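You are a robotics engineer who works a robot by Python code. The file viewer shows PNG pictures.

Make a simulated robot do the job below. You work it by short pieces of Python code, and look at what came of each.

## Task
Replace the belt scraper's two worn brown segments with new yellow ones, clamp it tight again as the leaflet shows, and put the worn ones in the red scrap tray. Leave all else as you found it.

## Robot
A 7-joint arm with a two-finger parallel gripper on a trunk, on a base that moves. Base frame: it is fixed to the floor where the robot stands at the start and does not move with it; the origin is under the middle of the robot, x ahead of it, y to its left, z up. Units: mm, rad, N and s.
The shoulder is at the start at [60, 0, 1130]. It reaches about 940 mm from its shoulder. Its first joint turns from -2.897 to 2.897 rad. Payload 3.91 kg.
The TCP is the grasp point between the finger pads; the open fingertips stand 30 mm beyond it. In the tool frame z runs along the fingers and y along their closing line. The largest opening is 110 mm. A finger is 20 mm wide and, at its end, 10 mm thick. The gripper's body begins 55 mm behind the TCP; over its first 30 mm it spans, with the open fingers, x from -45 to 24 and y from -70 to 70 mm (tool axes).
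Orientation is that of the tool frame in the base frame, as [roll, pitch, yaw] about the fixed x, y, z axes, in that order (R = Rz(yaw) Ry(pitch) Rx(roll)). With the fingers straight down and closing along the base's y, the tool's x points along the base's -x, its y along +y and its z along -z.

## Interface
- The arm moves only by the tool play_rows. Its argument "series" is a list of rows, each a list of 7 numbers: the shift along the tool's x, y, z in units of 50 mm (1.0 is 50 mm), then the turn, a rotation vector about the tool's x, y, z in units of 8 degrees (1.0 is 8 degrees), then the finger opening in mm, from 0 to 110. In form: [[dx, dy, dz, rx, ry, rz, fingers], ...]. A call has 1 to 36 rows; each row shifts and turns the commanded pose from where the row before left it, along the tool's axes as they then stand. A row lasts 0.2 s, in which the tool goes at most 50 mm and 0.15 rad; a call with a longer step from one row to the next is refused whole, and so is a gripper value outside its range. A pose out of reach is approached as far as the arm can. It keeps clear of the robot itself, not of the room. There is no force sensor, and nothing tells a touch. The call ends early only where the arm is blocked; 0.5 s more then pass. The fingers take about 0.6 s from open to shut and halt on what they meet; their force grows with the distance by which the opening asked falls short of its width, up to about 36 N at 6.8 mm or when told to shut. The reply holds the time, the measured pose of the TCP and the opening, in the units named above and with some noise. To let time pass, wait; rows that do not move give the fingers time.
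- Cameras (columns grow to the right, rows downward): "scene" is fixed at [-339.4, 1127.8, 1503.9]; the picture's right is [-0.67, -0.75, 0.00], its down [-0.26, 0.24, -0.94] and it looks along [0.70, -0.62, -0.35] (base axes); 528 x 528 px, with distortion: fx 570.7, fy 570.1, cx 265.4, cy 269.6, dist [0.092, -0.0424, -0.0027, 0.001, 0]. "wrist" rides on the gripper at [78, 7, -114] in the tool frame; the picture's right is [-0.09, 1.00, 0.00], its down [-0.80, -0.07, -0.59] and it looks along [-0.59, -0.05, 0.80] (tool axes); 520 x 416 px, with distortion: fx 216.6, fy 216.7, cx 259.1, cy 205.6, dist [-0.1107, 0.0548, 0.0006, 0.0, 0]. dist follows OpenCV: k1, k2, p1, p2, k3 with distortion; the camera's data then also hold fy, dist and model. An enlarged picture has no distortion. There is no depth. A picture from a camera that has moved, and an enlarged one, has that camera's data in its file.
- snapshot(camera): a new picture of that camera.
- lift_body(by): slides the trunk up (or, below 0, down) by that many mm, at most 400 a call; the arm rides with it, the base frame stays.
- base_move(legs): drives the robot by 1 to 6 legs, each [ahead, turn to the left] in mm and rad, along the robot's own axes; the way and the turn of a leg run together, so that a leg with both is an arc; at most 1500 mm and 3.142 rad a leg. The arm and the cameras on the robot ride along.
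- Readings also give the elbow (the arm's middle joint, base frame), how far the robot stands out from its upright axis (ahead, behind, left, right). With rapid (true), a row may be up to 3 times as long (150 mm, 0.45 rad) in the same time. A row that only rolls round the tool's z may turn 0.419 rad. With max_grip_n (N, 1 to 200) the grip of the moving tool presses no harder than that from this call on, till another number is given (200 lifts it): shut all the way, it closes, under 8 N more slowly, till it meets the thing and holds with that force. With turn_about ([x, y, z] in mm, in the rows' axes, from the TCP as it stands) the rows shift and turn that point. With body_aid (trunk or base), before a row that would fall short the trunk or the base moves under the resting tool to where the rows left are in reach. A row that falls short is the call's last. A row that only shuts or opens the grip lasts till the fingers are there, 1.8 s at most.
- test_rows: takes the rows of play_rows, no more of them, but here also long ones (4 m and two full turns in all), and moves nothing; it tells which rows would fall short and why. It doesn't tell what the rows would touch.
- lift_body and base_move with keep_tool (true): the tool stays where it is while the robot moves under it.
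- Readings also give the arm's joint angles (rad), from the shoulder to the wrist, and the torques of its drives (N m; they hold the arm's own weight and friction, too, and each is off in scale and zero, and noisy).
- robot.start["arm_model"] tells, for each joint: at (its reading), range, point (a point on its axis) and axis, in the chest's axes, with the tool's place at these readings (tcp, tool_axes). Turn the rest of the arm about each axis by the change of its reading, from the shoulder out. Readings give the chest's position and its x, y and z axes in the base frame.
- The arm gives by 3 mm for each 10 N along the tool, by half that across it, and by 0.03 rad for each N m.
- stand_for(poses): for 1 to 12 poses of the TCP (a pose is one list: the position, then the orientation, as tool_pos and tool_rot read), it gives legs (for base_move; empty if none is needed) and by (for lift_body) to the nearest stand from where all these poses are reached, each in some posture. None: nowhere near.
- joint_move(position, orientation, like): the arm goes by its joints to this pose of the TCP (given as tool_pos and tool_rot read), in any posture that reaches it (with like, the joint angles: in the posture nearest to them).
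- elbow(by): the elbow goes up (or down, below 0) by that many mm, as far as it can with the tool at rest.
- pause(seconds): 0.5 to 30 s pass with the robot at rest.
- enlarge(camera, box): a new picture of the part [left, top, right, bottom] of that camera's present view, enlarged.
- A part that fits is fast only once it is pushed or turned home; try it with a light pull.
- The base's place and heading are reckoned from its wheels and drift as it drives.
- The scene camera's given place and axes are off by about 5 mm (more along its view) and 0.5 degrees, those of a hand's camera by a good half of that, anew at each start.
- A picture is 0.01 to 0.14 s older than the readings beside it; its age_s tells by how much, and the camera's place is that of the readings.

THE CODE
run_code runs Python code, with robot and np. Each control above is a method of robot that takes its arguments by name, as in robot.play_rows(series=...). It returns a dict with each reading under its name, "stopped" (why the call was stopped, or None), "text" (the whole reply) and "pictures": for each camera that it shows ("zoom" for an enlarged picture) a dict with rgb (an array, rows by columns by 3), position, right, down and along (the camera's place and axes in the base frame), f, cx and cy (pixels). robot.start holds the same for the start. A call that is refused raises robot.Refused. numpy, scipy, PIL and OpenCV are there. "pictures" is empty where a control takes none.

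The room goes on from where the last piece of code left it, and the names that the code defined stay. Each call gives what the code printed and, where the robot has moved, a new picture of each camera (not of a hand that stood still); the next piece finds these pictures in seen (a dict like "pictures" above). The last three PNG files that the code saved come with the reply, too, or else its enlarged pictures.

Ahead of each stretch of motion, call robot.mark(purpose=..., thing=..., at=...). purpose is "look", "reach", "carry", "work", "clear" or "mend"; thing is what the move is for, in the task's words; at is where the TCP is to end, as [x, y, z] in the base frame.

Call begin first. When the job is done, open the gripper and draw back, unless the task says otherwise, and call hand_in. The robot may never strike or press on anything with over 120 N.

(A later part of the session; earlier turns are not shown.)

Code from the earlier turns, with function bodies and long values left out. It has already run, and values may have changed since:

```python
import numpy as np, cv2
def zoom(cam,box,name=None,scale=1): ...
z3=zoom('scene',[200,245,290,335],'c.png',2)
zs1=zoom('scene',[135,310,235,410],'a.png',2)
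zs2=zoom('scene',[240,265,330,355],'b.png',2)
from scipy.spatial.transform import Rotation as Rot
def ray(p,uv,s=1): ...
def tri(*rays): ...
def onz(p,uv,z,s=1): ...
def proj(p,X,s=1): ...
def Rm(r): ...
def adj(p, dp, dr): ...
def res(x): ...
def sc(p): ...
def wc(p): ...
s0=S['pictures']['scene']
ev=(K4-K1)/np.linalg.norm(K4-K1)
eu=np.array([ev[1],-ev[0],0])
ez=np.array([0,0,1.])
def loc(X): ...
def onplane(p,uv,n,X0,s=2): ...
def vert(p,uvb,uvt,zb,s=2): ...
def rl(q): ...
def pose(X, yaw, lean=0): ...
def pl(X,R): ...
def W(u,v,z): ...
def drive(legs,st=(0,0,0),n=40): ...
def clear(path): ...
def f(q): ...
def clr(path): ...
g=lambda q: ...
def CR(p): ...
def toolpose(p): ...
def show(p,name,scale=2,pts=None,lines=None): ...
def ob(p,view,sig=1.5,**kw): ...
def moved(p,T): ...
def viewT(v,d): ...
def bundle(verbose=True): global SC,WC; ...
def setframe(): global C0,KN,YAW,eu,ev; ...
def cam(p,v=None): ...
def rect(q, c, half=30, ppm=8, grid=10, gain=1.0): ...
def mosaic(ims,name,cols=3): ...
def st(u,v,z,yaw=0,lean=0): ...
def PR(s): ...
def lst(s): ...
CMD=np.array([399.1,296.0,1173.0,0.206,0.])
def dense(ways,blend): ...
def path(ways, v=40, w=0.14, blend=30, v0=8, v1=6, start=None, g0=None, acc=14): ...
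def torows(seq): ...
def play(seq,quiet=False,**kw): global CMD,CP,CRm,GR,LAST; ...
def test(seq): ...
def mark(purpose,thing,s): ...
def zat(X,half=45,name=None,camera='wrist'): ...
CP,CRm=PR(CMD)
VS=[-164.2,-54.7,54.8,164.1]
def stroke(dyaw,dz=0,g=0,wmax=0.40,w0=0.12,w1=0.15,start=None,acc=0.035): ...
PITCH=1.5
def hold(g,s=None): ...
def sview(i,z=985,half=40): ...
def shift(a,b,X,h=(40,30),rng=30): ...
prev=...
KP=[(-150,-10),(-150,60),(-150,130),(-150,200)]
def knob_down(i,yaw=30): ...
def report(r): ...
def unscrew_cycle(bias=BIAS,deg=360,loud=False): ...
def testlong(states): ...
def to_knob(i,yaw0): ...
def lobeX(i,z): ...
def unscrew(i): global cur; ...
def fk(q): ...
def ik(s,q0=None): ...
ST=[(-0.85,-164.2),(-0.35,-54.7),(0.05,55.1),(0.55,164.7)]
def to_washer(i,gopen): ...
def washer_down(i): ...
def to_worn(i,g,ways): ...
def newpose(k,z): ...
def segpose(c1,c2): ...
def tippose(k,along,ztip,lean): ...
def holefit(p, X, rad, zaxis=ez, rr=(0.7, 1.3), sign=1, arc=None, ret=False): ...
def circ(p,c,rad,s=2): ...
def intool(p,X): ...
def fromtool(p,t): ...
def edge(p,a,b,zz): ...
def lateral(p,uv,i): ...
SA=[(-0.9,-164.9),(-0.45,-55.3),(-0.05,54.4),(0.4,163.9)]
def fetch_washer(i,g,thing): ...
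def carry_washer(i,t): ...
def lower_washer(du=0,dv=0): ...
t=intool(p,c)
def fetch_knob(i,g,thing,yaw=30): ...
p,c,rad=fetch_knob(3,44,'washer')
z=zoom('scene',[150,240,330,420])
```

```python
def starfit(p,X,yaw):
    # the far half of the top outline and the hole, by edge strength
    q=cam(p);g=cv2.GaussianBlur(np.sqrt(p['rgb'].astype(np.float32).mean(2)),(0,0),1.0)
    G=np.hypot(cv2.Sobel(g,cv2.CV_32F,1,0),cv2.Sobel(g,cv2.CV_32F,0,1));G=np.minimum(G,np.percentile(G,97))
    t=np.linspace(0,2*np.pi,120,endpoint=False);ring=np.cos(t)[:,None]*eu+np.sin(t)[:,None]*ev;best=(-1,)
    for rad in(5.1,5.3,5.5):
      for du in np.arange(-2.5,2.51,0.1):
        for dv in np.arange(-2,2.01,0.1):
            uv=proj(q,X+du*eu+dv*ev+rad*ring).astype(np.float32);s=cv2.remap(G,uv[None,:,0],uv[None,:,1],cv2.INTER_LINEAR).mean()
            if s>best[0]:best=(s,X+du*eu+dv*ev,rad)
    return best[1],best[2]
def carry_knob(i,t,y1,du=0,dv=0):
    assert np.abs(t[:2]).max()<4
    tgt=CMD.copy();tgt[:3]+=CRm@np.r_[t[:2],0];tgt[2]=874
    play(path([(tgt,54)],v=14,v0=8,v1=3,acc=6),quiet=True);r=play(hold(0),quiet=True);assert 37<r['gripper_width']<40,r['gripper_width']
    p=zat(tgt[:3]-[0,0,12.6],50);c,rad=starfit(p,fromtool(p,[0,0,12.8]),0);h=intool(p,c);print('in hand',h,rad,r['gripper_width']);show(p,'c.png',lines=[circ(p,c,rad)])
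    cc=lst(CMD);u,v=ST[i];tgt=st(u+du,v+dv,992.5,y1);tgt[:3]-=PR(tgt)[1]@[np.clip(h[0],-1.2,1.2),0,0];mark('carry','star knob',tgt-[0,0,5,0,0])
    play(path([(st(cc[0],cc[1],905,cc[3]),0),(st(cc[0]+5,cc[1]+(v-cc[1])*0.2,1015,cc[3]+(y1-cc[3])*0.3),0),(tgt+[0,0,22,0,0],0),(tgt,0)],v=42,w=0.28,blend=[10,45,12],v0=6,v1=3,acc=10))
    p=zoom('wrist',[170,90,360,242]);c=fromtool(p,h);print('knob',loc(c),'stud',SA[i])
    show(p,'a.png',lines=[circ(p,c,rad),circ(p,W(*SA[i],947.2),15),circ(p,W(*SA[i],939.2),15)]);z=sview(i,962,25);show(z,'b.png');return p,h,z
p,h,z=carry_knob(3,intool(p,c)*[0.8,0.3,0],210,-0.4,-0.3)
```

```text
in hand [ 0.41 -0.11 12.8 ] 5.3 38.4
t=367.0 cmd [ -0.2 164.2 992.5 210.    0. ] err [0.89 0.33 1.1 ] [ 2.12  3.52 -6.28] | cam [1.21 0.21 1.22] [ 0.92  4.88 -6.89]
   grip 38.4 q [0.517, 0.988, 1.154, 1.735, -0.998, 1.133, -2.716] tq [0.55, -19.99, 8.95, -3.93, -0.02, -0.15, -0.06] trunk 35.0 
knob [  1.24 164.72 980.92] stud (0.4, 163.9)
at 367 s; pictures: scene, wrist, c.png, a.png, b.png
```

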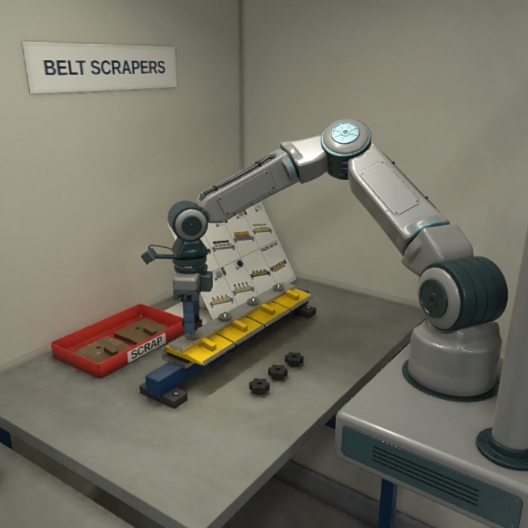

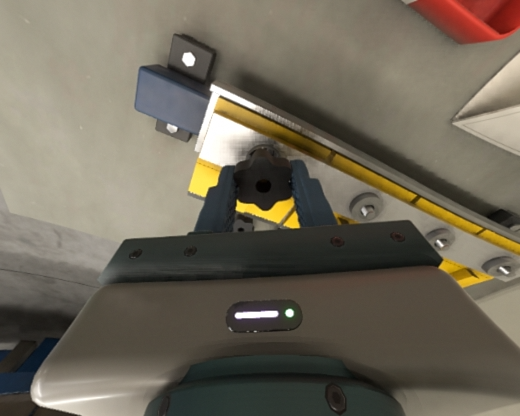

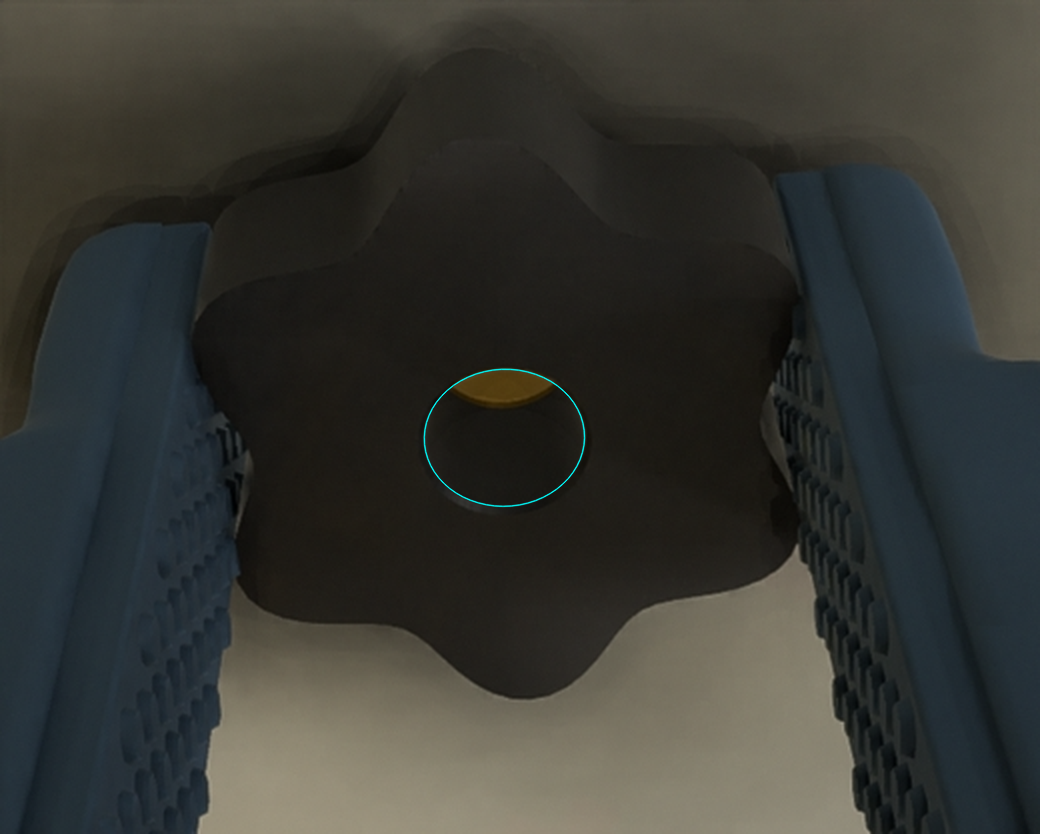

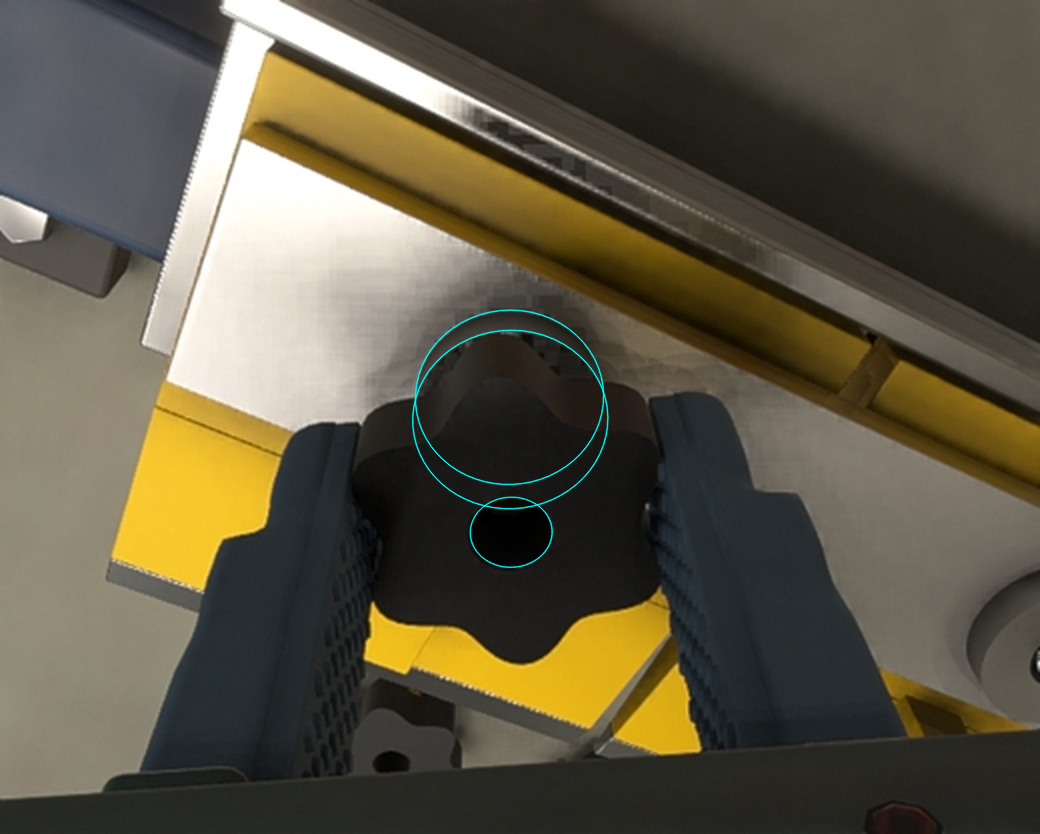

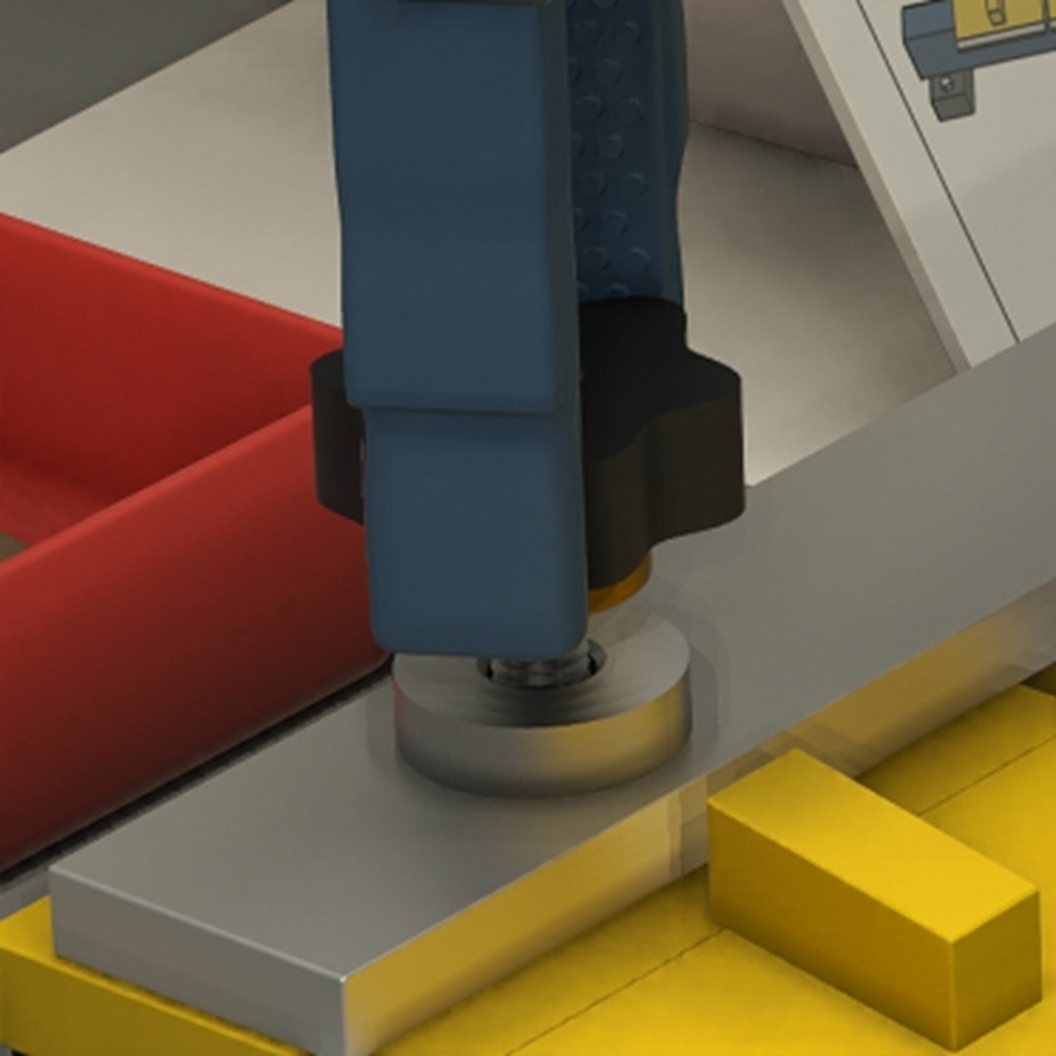

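```python
a,n=lateral(z,(527,400),3);b,_=lateral(z,(541,680),3);print(a-b,n)
def lobeX(i,z,side): return W(0,VS[i],z-9)+17*np.array(s0['right']) if side else W(0,VS[i],z-3)
def kshift(i,prev,cur,zk):
    side=i>=2
    return shift(prev,cur,lobeX(i,zk,side),h=(20,26) if side else (36,32),rng=20)
def start_knob(i,du,dv):
    global prev,ZKNOB
    cc=lst(CMD);prev=sview(i);ZKNOB=980.4;u,v=cc[0]+du,cc[1]+dv
    play(path([(st(u,v,991,cc[3]),0),(st(u,v,986.5,cc[3]),0)],v=2,blend=0.3,v0=2,v1=1.5,acc=2))
    measure(i,'set');seq=stroke(-360,dz=-1.5,w0=0.06,wmax=0.3,acc=0.025);mark('work','star knob',seq[-1]);play(seq);measure(i,'turn 1')
def measure(i,tag):
    global prev,ZKNOB
    cur=sview(i);sh=kshift(i,prev,cur,ZKNOB);ZKNOB+=sh[0];prev=cur;print(tag,sh,'top',round(ZKNOB,2));return sh
start_knob(3,-0.6,-0.55)
z=sview(3,962,25);show(z,'a.png');p=zat(W(*SA[3],975),60,'b.png')
```

```text
-0.2566727745603701 [-0.73 -0.68]
t=368.0 cmd [ -0.8  163.65 986.5  210.     0.  ] err [1.53 0.15 1.5 ] [ 2.12  3.52 -7.28] | cam [ 0.99 -0.16  2.27] [ 1.1   4.24 -8.24]
   grip 38.4 q [0.515, 0.993, 1.147, 1.738, -1.004, 1.126, -2.712] tq [0.66, -18.14, 6.81, -3.14, 0.24, 0.52, -0.09] trunk 35.0 
set (-4.25, 0.46, 0.97) top 976.15
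t=373.8 cmd [  -0.8   163.65  985.   -150.      0.  ] err [ 0.23 -0.17  0.9 ] [1.38 0.8  0.72] | cam [1.69 0.71 2.03] [0.61 2.14 1.28]
   grip 38.4 q [-0.415, 0.642, -0.258, 1.738, 0.22, 0.791, 2.653] tq [1.77, -17.44, -2.56, -4.72, -0.35, 0.03, -0.06] trunk 35.0 
turn 1 (-1.35, 0.1, 0.98) top 974.8
at 374 s; pictures: scene, wrist, a.png, b.png
```

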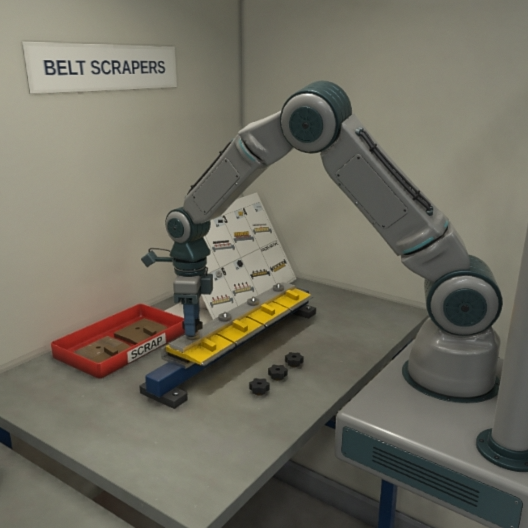

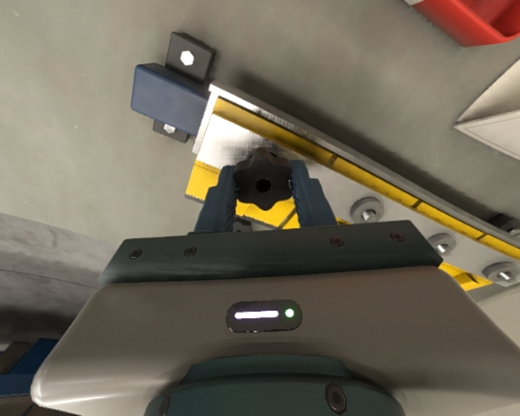

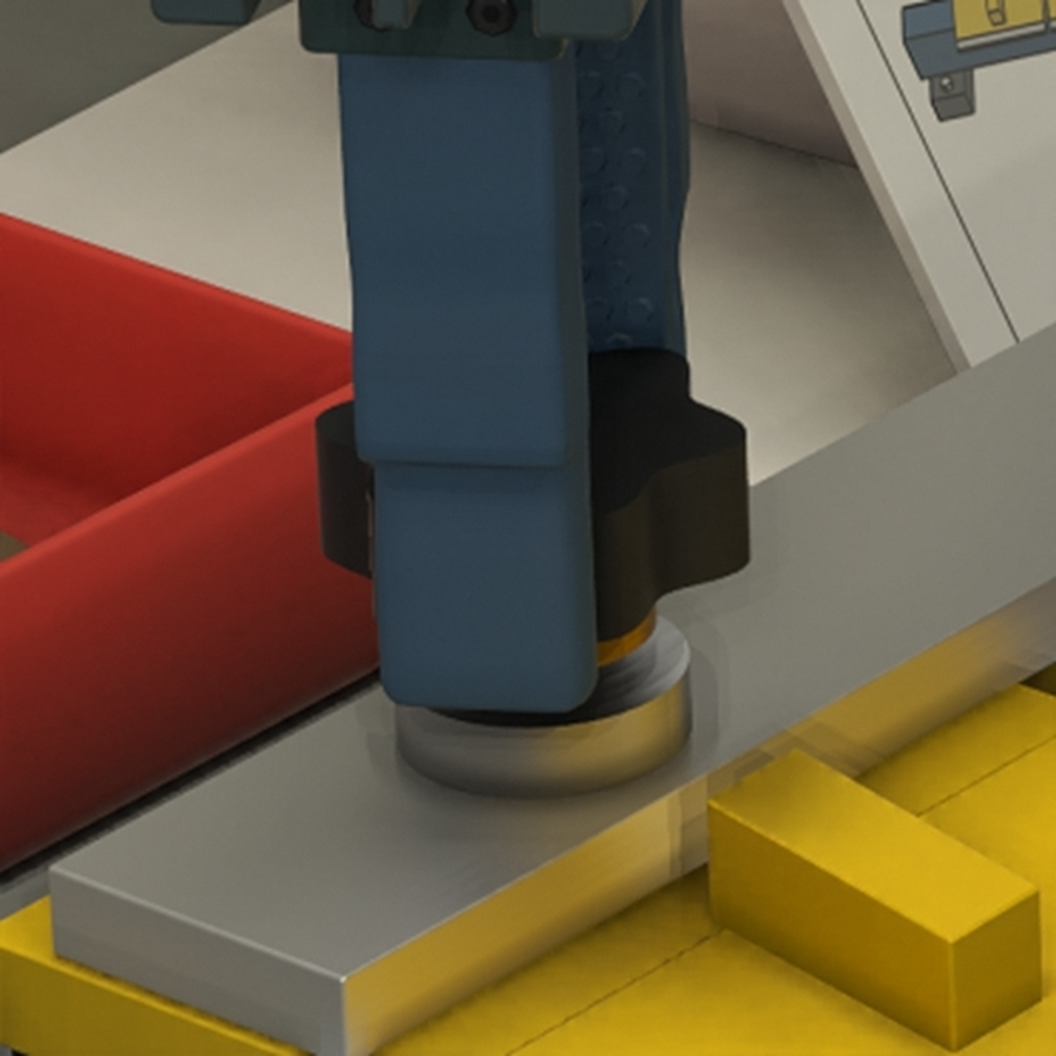

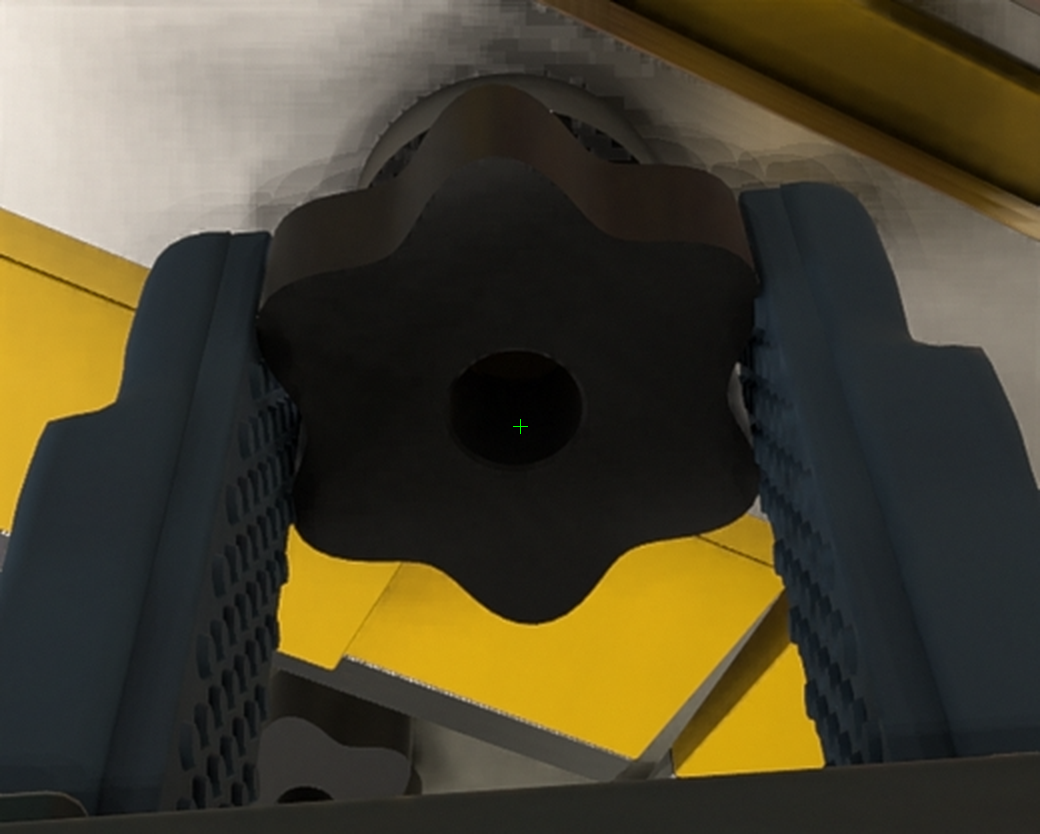

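```python
def regrip(i,y1):
    cc=lst(CMD);u,v=ST[i];tgt=st(u-0.4,v-0.4,ZKNOB+12.4,y1);s0_=CMD.copy()
    seq=stroke(y1-cc[3],g=53,wmax=0.41,w0=0.2,w1=0.08,acc=0.06)
    for s in seq: s[:3]=s0_[:3]+(tgt[:3]-s0_[:3])*(s[3]-s0_[3])/(tgt[3]-s0_[3])
    play(hold(53)+seq,quiet=True)
def screw(i,deg,tag,close=True,quiet=True,**kw):
    k=dict(wmax=0.38,w0=0.15,w1=0.15,acc=0.05);k.update(kw)
    r=play((hold(0) if close else [])+stroke(-deg,dz=-PITCH*deg/360,**k),quiet=quiet);return r
for n in (2,3,4):
    regrip(3,210);r=screw(3,360,n);sh=measure(3,f'turn {n}');print(r['joint torques'][6],r['gripper_width'])
    if sh[0]>-1.2: break
report(r)
z=sview(3,962,25);show(z,'a.png')
```

```text
turn 2 (-1.48, 0.01, 0.99) top 973.32
-0.09 38.1
turn 3 (-1.52, 0.01, 0.98) top 971.8
-0.02 38.3
turn 4 (-1.28, 0.1, 0.98) top 970.52
0.11 38.0
t=402.6 cmd [   0.15  164.3   982.7  -150.      0.  ] err [ 2.02 -0.93 -1.4 ] [ 0.49 -2.03  1.72] | cam [ 0.44 -0.9  -0.37] [-4.09 -0.13  0.21]
   grip 38.0 q [-0.414, 0.651, -0.253, 1.74, 0.215, 0.777, 2.658] tq [0.73, -20.61, -1.29, -6.36, 0.19, -0.54, 0.11] trunk 35.0
at 403 s; pictures: scene, wrist, a.png
```

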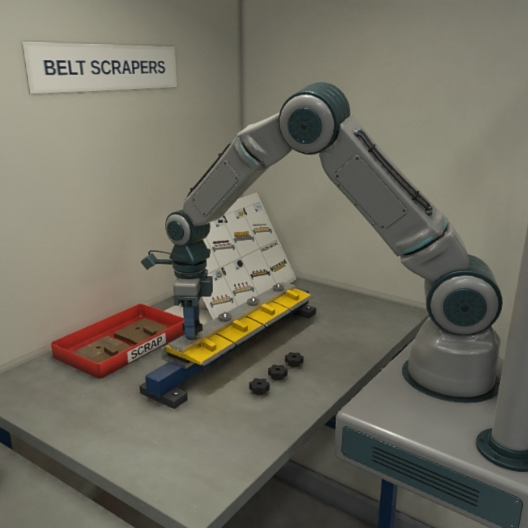

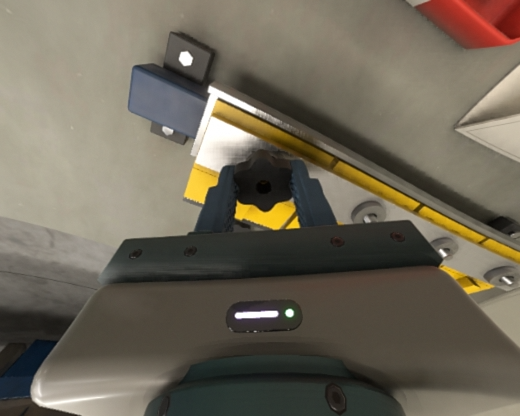

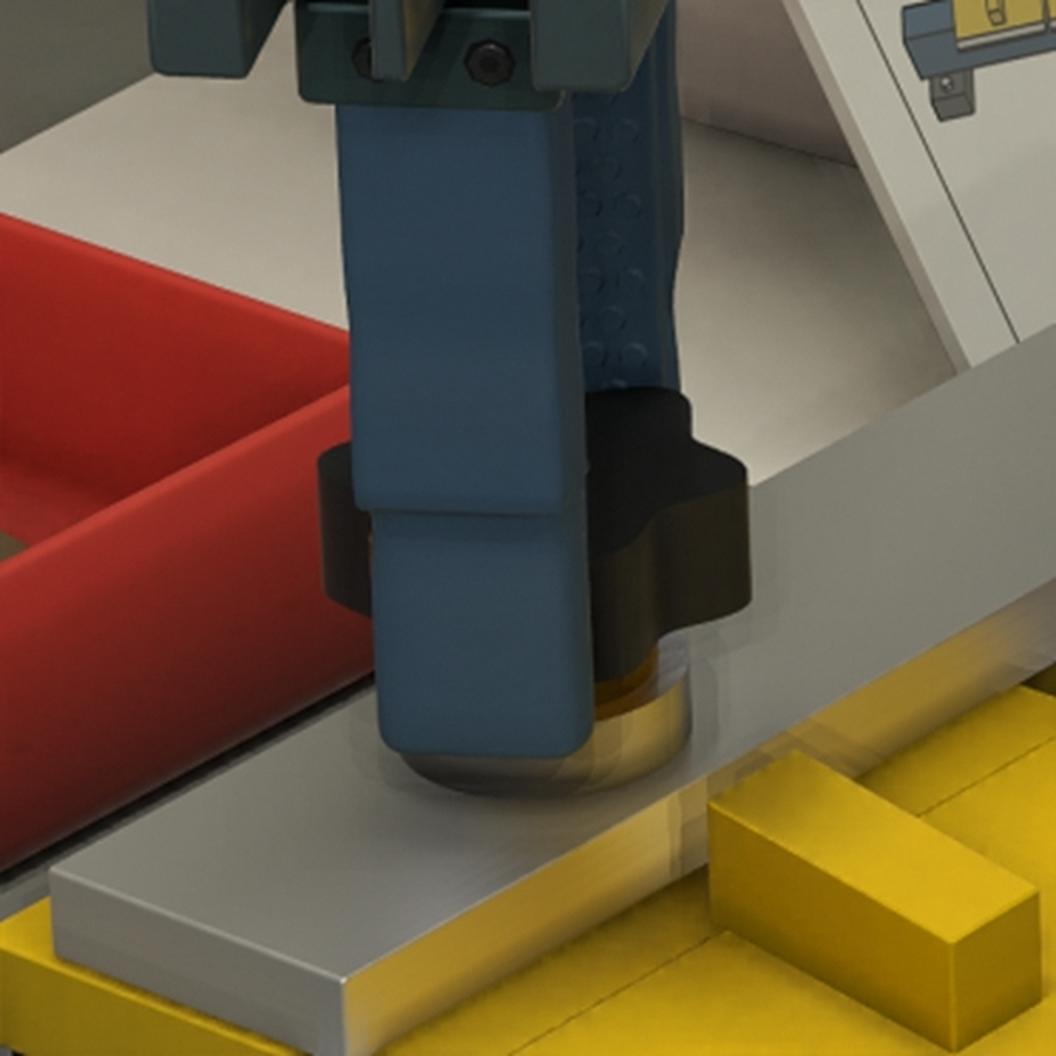

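```python
def warp(src,dst):
    H,Wd=dst['rgb'].shape[:2];x,y=np.meshgrid(np.arange(Wd),np.arange(H))
    mx=((x-dst['cx'])/dst['f']*src['f']+src['cx']).astype(np.float32);my=((y-dst['cy'])/dst['f']*src['f']+src['cy']).astype(np.float32)
    q=dict(dst);q['rgb']=cv2.remap(src['rgb'],mx,my,cv2.INTER_CUBIC);return q
REF={3:zs1,2:z3,1:zs2,0:zs2}
def absh(i,cur=None):
    cur=cur or sview(i);ref=warp(REF[i],cur);X=W(0,VS[i],969-9)+19.5*np.array(s0['right']) if i>=2 else W(0,VS[i],966)
    return shift(ref,cur,X,h=(14,26) if i>=2 else (30,30),rng=20)
cur=sview(3);print(absh(3,cur))
mosaic([cv2.resize(a['rgb'][240:440,170:370],None,fx=2.6,fy=2.6,interpolation=cv2.INTER_CUBIC) for a in(warp(zs1,cur),cur)],'a.png',2)
```

```text
(0.12, 0.14, 0.98)
at 403 s; pictures: a.png
```

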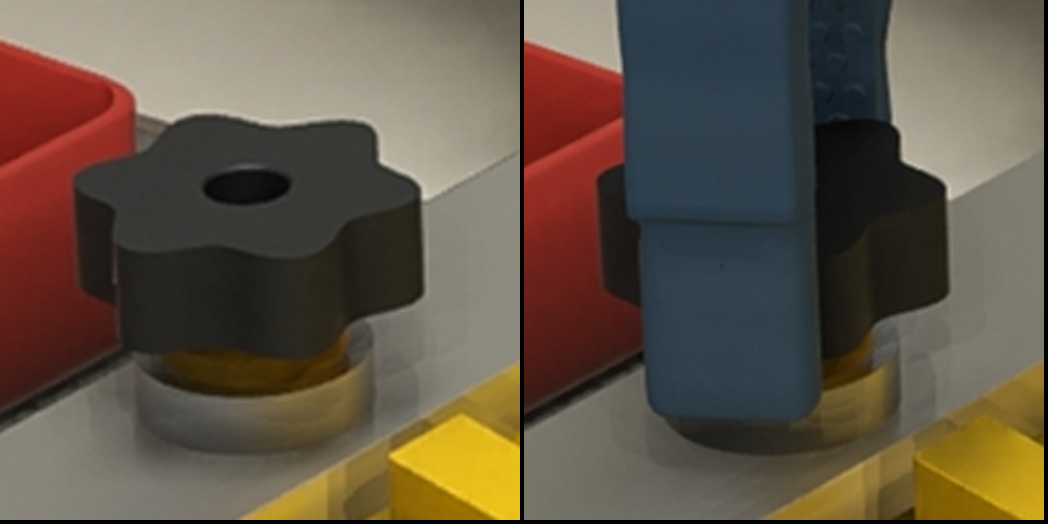

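```python
def nip(deg):
    r=play(stroke(-deg,wmax=0.1,w0=0.08,w1=0.06),quiet=True)
    lag=Rot.from_matrix(Rm(r['tool_rot'])@CRm.T).as_rotvec()[2]
    print('yaw',round(lst(CMD)[3],1),'tq7',r['joint torques'][6],'lag',round(lag*1000),'grip',r['gripper_width'],'q7',r['joint angles'][6]);return r
mark('work','star knob',CMD)
r=nip(15)
p=zat(W(*SA[3],969),60,'a.png')
```

```text
yaw -165.0 tq7 0.1 lag 4 grip 38.0 q7 2.848
at 403 s; pictures: scene, wrist, a.png
```

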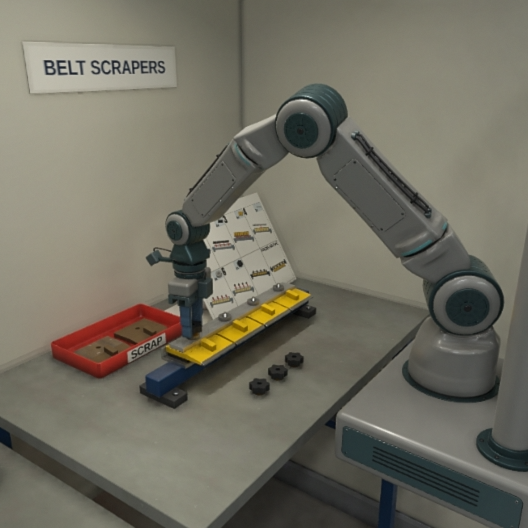

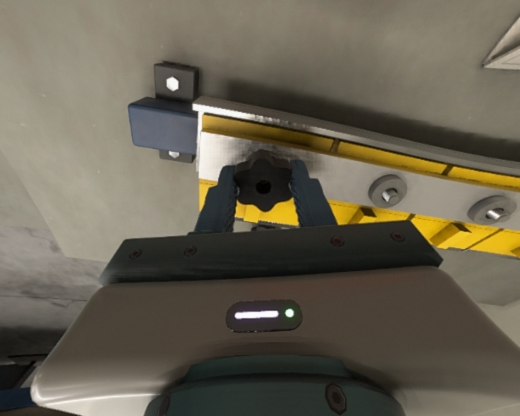

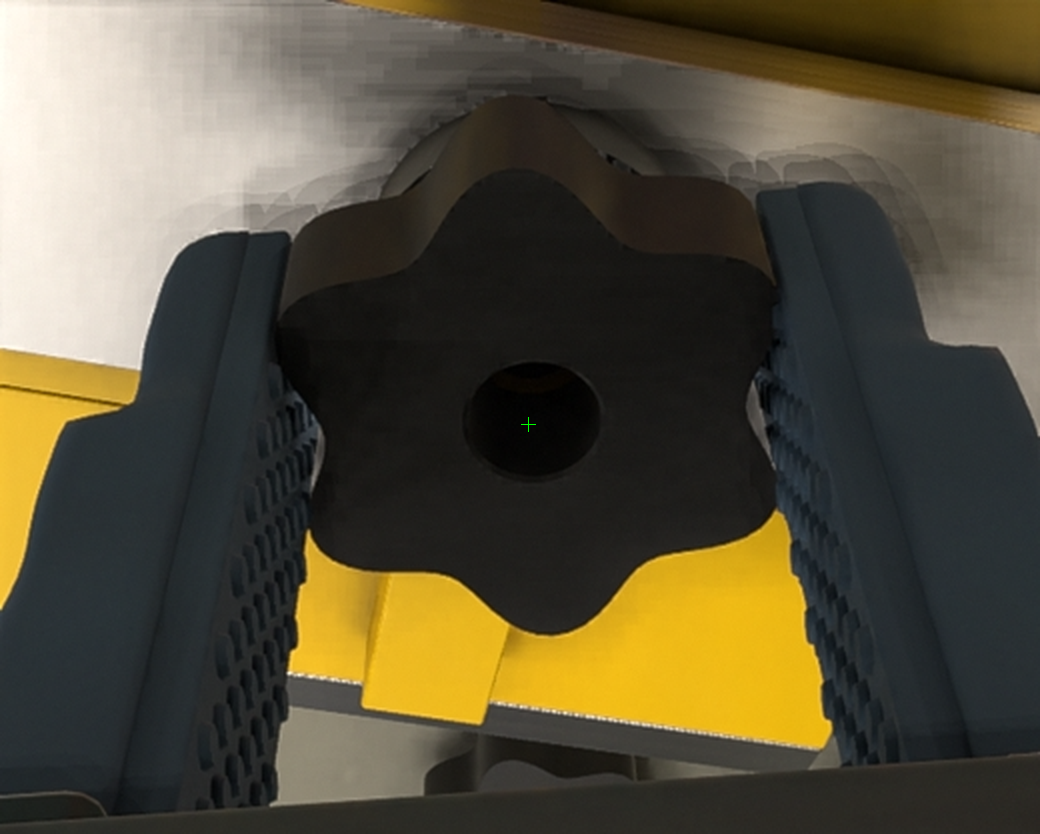

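```python
ZKNOB=969.1
regrip(3,15);play(hold(0),quiet=True)
for k in range(8):
    r=nip(15)
    if r['joint torques'][6]>0.55: break
p=zat(W(*SA[3],969),60,'a.png')
```

```text
yaw 0.0 tq7 0.19 lag 4 grip 38.4 q7 0.44
yaw -15.0 tq7 0.12 lag 2 grip 38.4 q7 0.656
yaw -30.0 tq7 0.29 lag 10 grip 38.4 q7 0.864
yaw -45.0 tq7 0.35 lag 12 grip 38.4 q7 1.079
yaw -60.0 tq7 0.36 lag 8 grip 38.4 q7 1.314
yaw -75.0 tq7 0.42 lag 16 grip 38.4 q7 1.524
yaw -90.0 tq7 0.85 lag 23 grip 40.5 q7 1.735
at 414 s; pictures: scene, wrist, a.png
```

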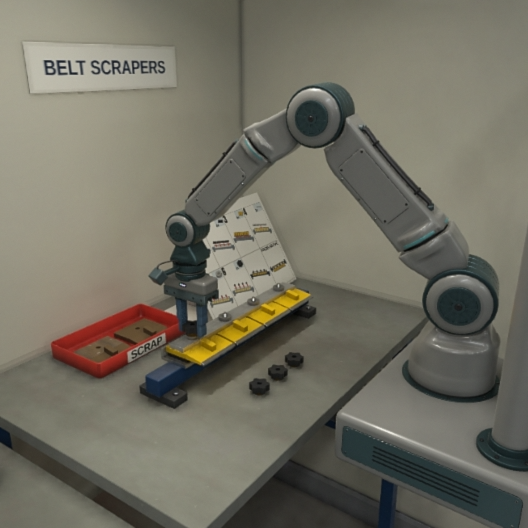

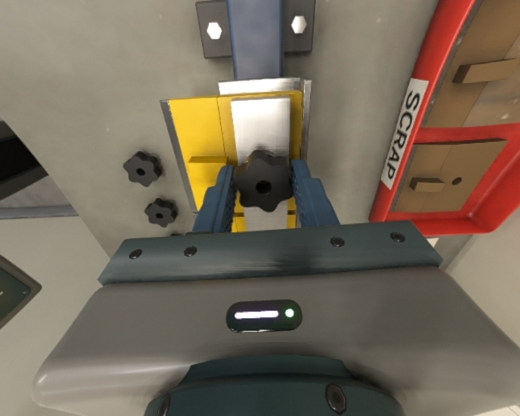

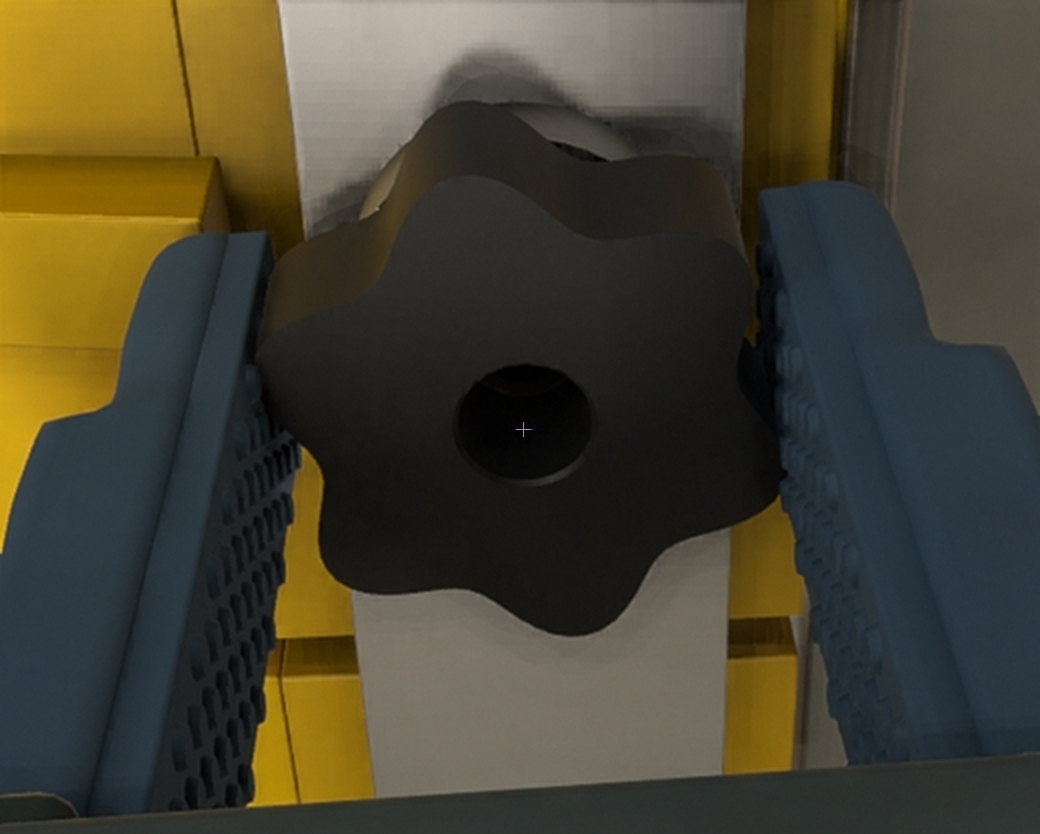

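```python
p,c,rad=fetch_knob(2,54,'star knob')
c,rad=starfit(p,W(KP[2][0],KP[2][1]-0.7,861.4),0);t=intool(p,c);print(t)
p,h,z=carry_knob(2,t*[0.8,0.3,0],210,-0.8,-0.7)
z4=sview(3,955,25);show(z4,'c.png')
```

```text
knob [-149.44  129.55  861.4 ] 5.46 0.084 tool [ 0.1   0.65 41.88]
[ 0.29  0.24 41.88]
in hand [-0.12 -0.19 12.8 ] 5.5 38.4
t=424.6 cmd [ -0.64  54.46 992.5  210.     0.  ] err [ 0.14 -2.53 -0.9 ] [-5.48  0.32 -5.27] | cam [ 1.42 -0.89 -0.97] [-4.53 -0.23 -3.79]
   grip 38.4 q [0.733, 0.939, 1.121, 1.787, -0.969, 1.084, -2.927] tq [0.43, -19.68, 8.65, -3.93, 0.1, -0.17, -0.05] trunk 35.0 
knob [  0.58  53.62 978.73] stud (-0.05, 54.4)
at 425 s; pictures: scene, wrist, a.png, b.png, c.png
```

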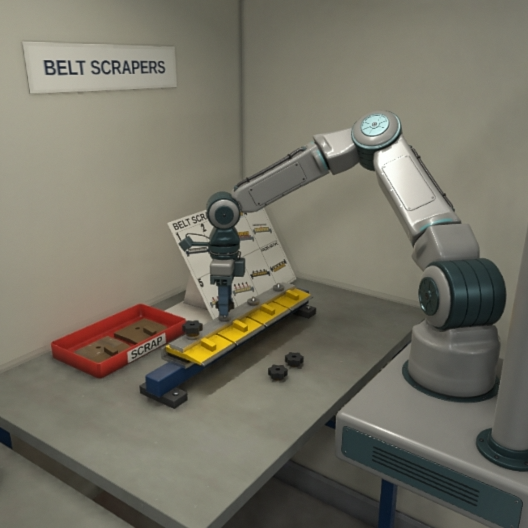

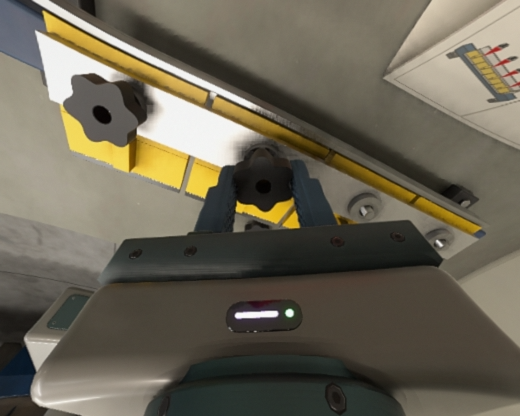

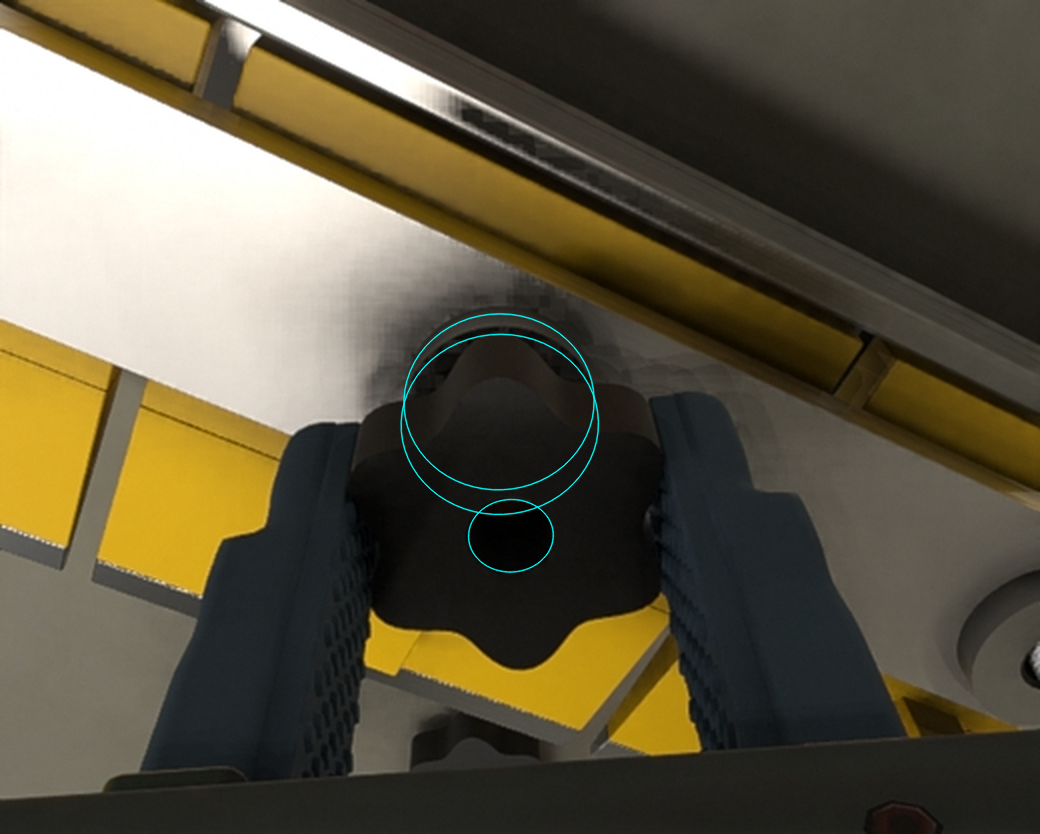

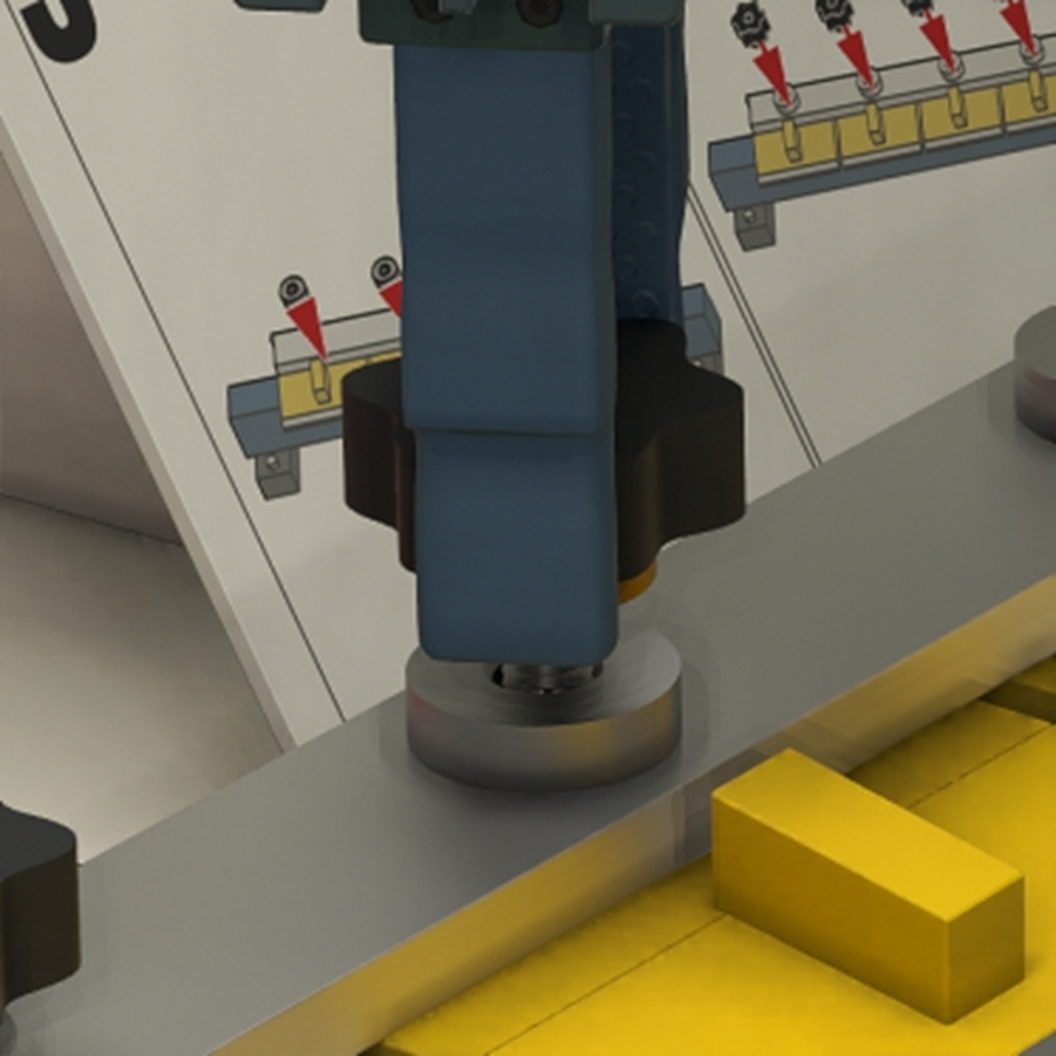

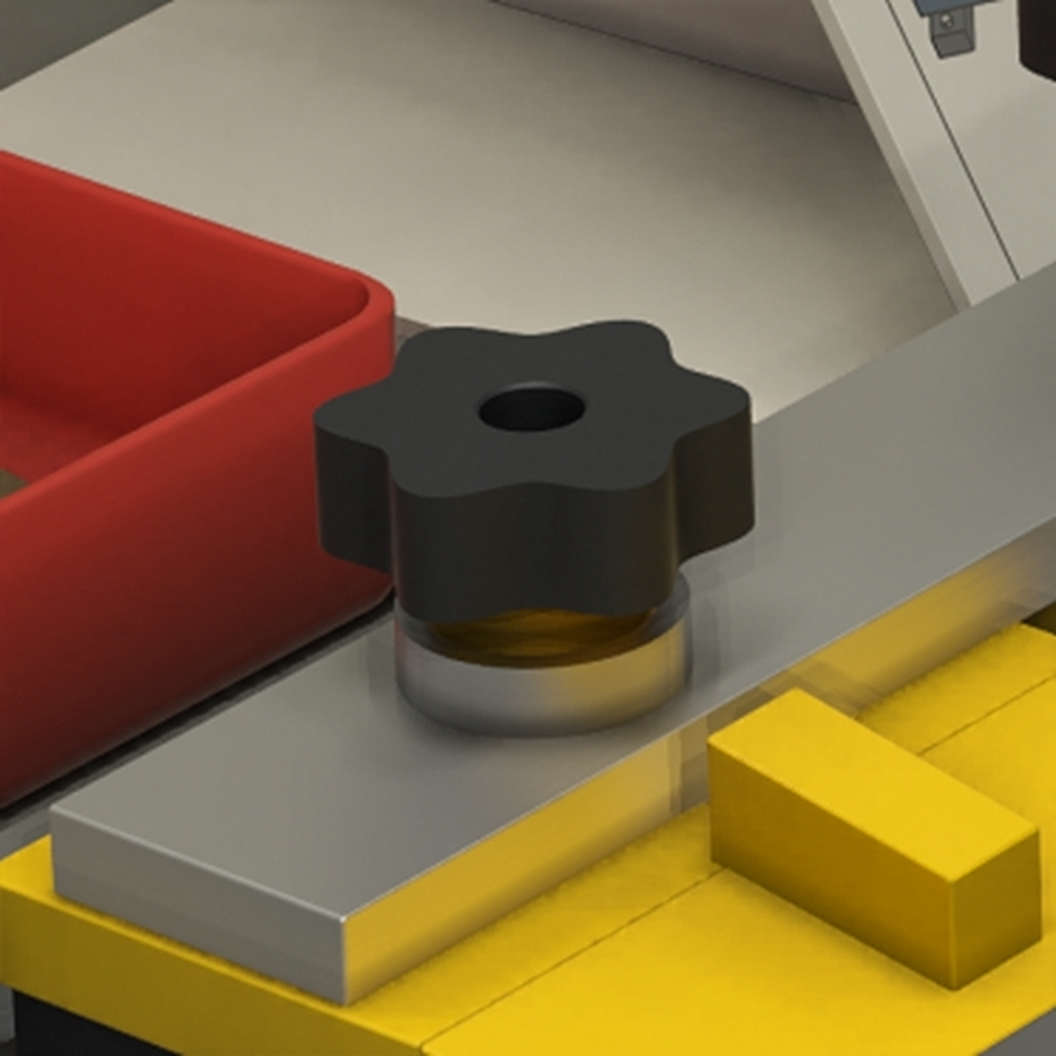

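```python
def start_knob(i,du,dv):
    global prev,ZKNOB
    cc=lst(CMD);u,v=cc[0]+du,cc[1]+dv
    play(path([(st(u,v,991,cc[3]),0),(st(u,v,986.3,cc[3]),0)],v=2,blend=0.3,v0=2,v1=1.5,acc=2),quiet=True)
    prev=sview(i);a=absh(i,prev);ZKNOB=969+a[0];print('set',a)
    seq=stroke(-360,dz=-1.5,w0=0.06,wmax=0.3,acc=0.025);mark('work','star knob',seq[-1]);play(seq,quiet=True);return measure(i,'turn 1')
def measure(i,tag):
    global prev,ZKNOB
    cur=sview(i);sh=kshift(i,prev,cur,ZKNOB);ZKNOB+=sh[0];prev=cur;a=absh(i,cur)
    if a[2]>0.93 and abs(969+a[0]-ZKNOB)<1.5: ZKNOB=969+a[0]
    print(tag,sh,'abs',a,'top',round(ZKNOB,2),'tq7',LAST['joint torques'][6],'grip',LAST['gripper_width']);return sh
def shift(a,b,X,h=(40,30),rng=30):
    u,v=np.round(proj(sc(a),X)[0]).astype(int);A=a['rgb'].astype(np.float32);B=b['rgb'].astype(np.float32);ry=rng+12
    T=A[v-h[1]:v+h[1],u-h[0]:u+h[0]];I=B[v-h[1]-ry:v+h[1]+ry,u-h[0]-8:u+h[0]+8]
    m=cv2.matchTemplate(I,T,cv2.TM_CCOEFF_NORMED);y,x=np.unravel_index(m.argmax(),m.shape)
    sub=lambda l,c,r_:0.5*(l-r_)/(l-2*c+r_)
    try: dy=y-ry+sub(m[y-1,x],m[y,x],m[y+1,x]);dx=x-8+sub(m[y,x-1],m[y,x],m[y,x+1])
    except Exception: dy=y-ry;dx=x-8
    ppm=np.abs(np.diff(proj(sc(a),[X,X+ez])[:,1]))[0]
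    return round(float(-dy/ppm),2),round(float(dx/ppm),2),round(float(m.max()),2)
def run_down(i,y1,du,dv):
    sh=start_knob(i,du,dv);assert sh[0]<-0.7 and ZKNOB<974.3,'thread?'
    for n in (2,3,4):
        if ZKNOB<970.3: break
        regrip(i,y1);r=screw(i,360,n);sh=measure(i,f'turn {n}');assert sh[0]<-1.0
run_down(2,210,-0.2,0.4)
z=sview(2,962,25);show(z,'a.png')
```

```text
set (6.02, -0.13, 0.94)
turn 1 (-1.48, 0.07, 0.99) abs (4.53, -0.06, 0.96) top 973.53 tq7 -0.05 grip 38.4
turn 2 (-1.48, 0.01, 0.99) abs (3.04, -0.06, 0.96) top 972.04 tq7 -0.07 grip 38.5
turn 3 (-1.51, 0.02, 0.99) abs (1.51, -0.04, 0.97) top 970.51 tq7 -0.05 grip 38.1
turn 4 (-1.44, 0.03, 0.99) abs (0.08, -0.02, 0.98) top 969.08 tq7 0.07 grip 38.2
at 460 s; pictures: scene, wrist, a.png
```

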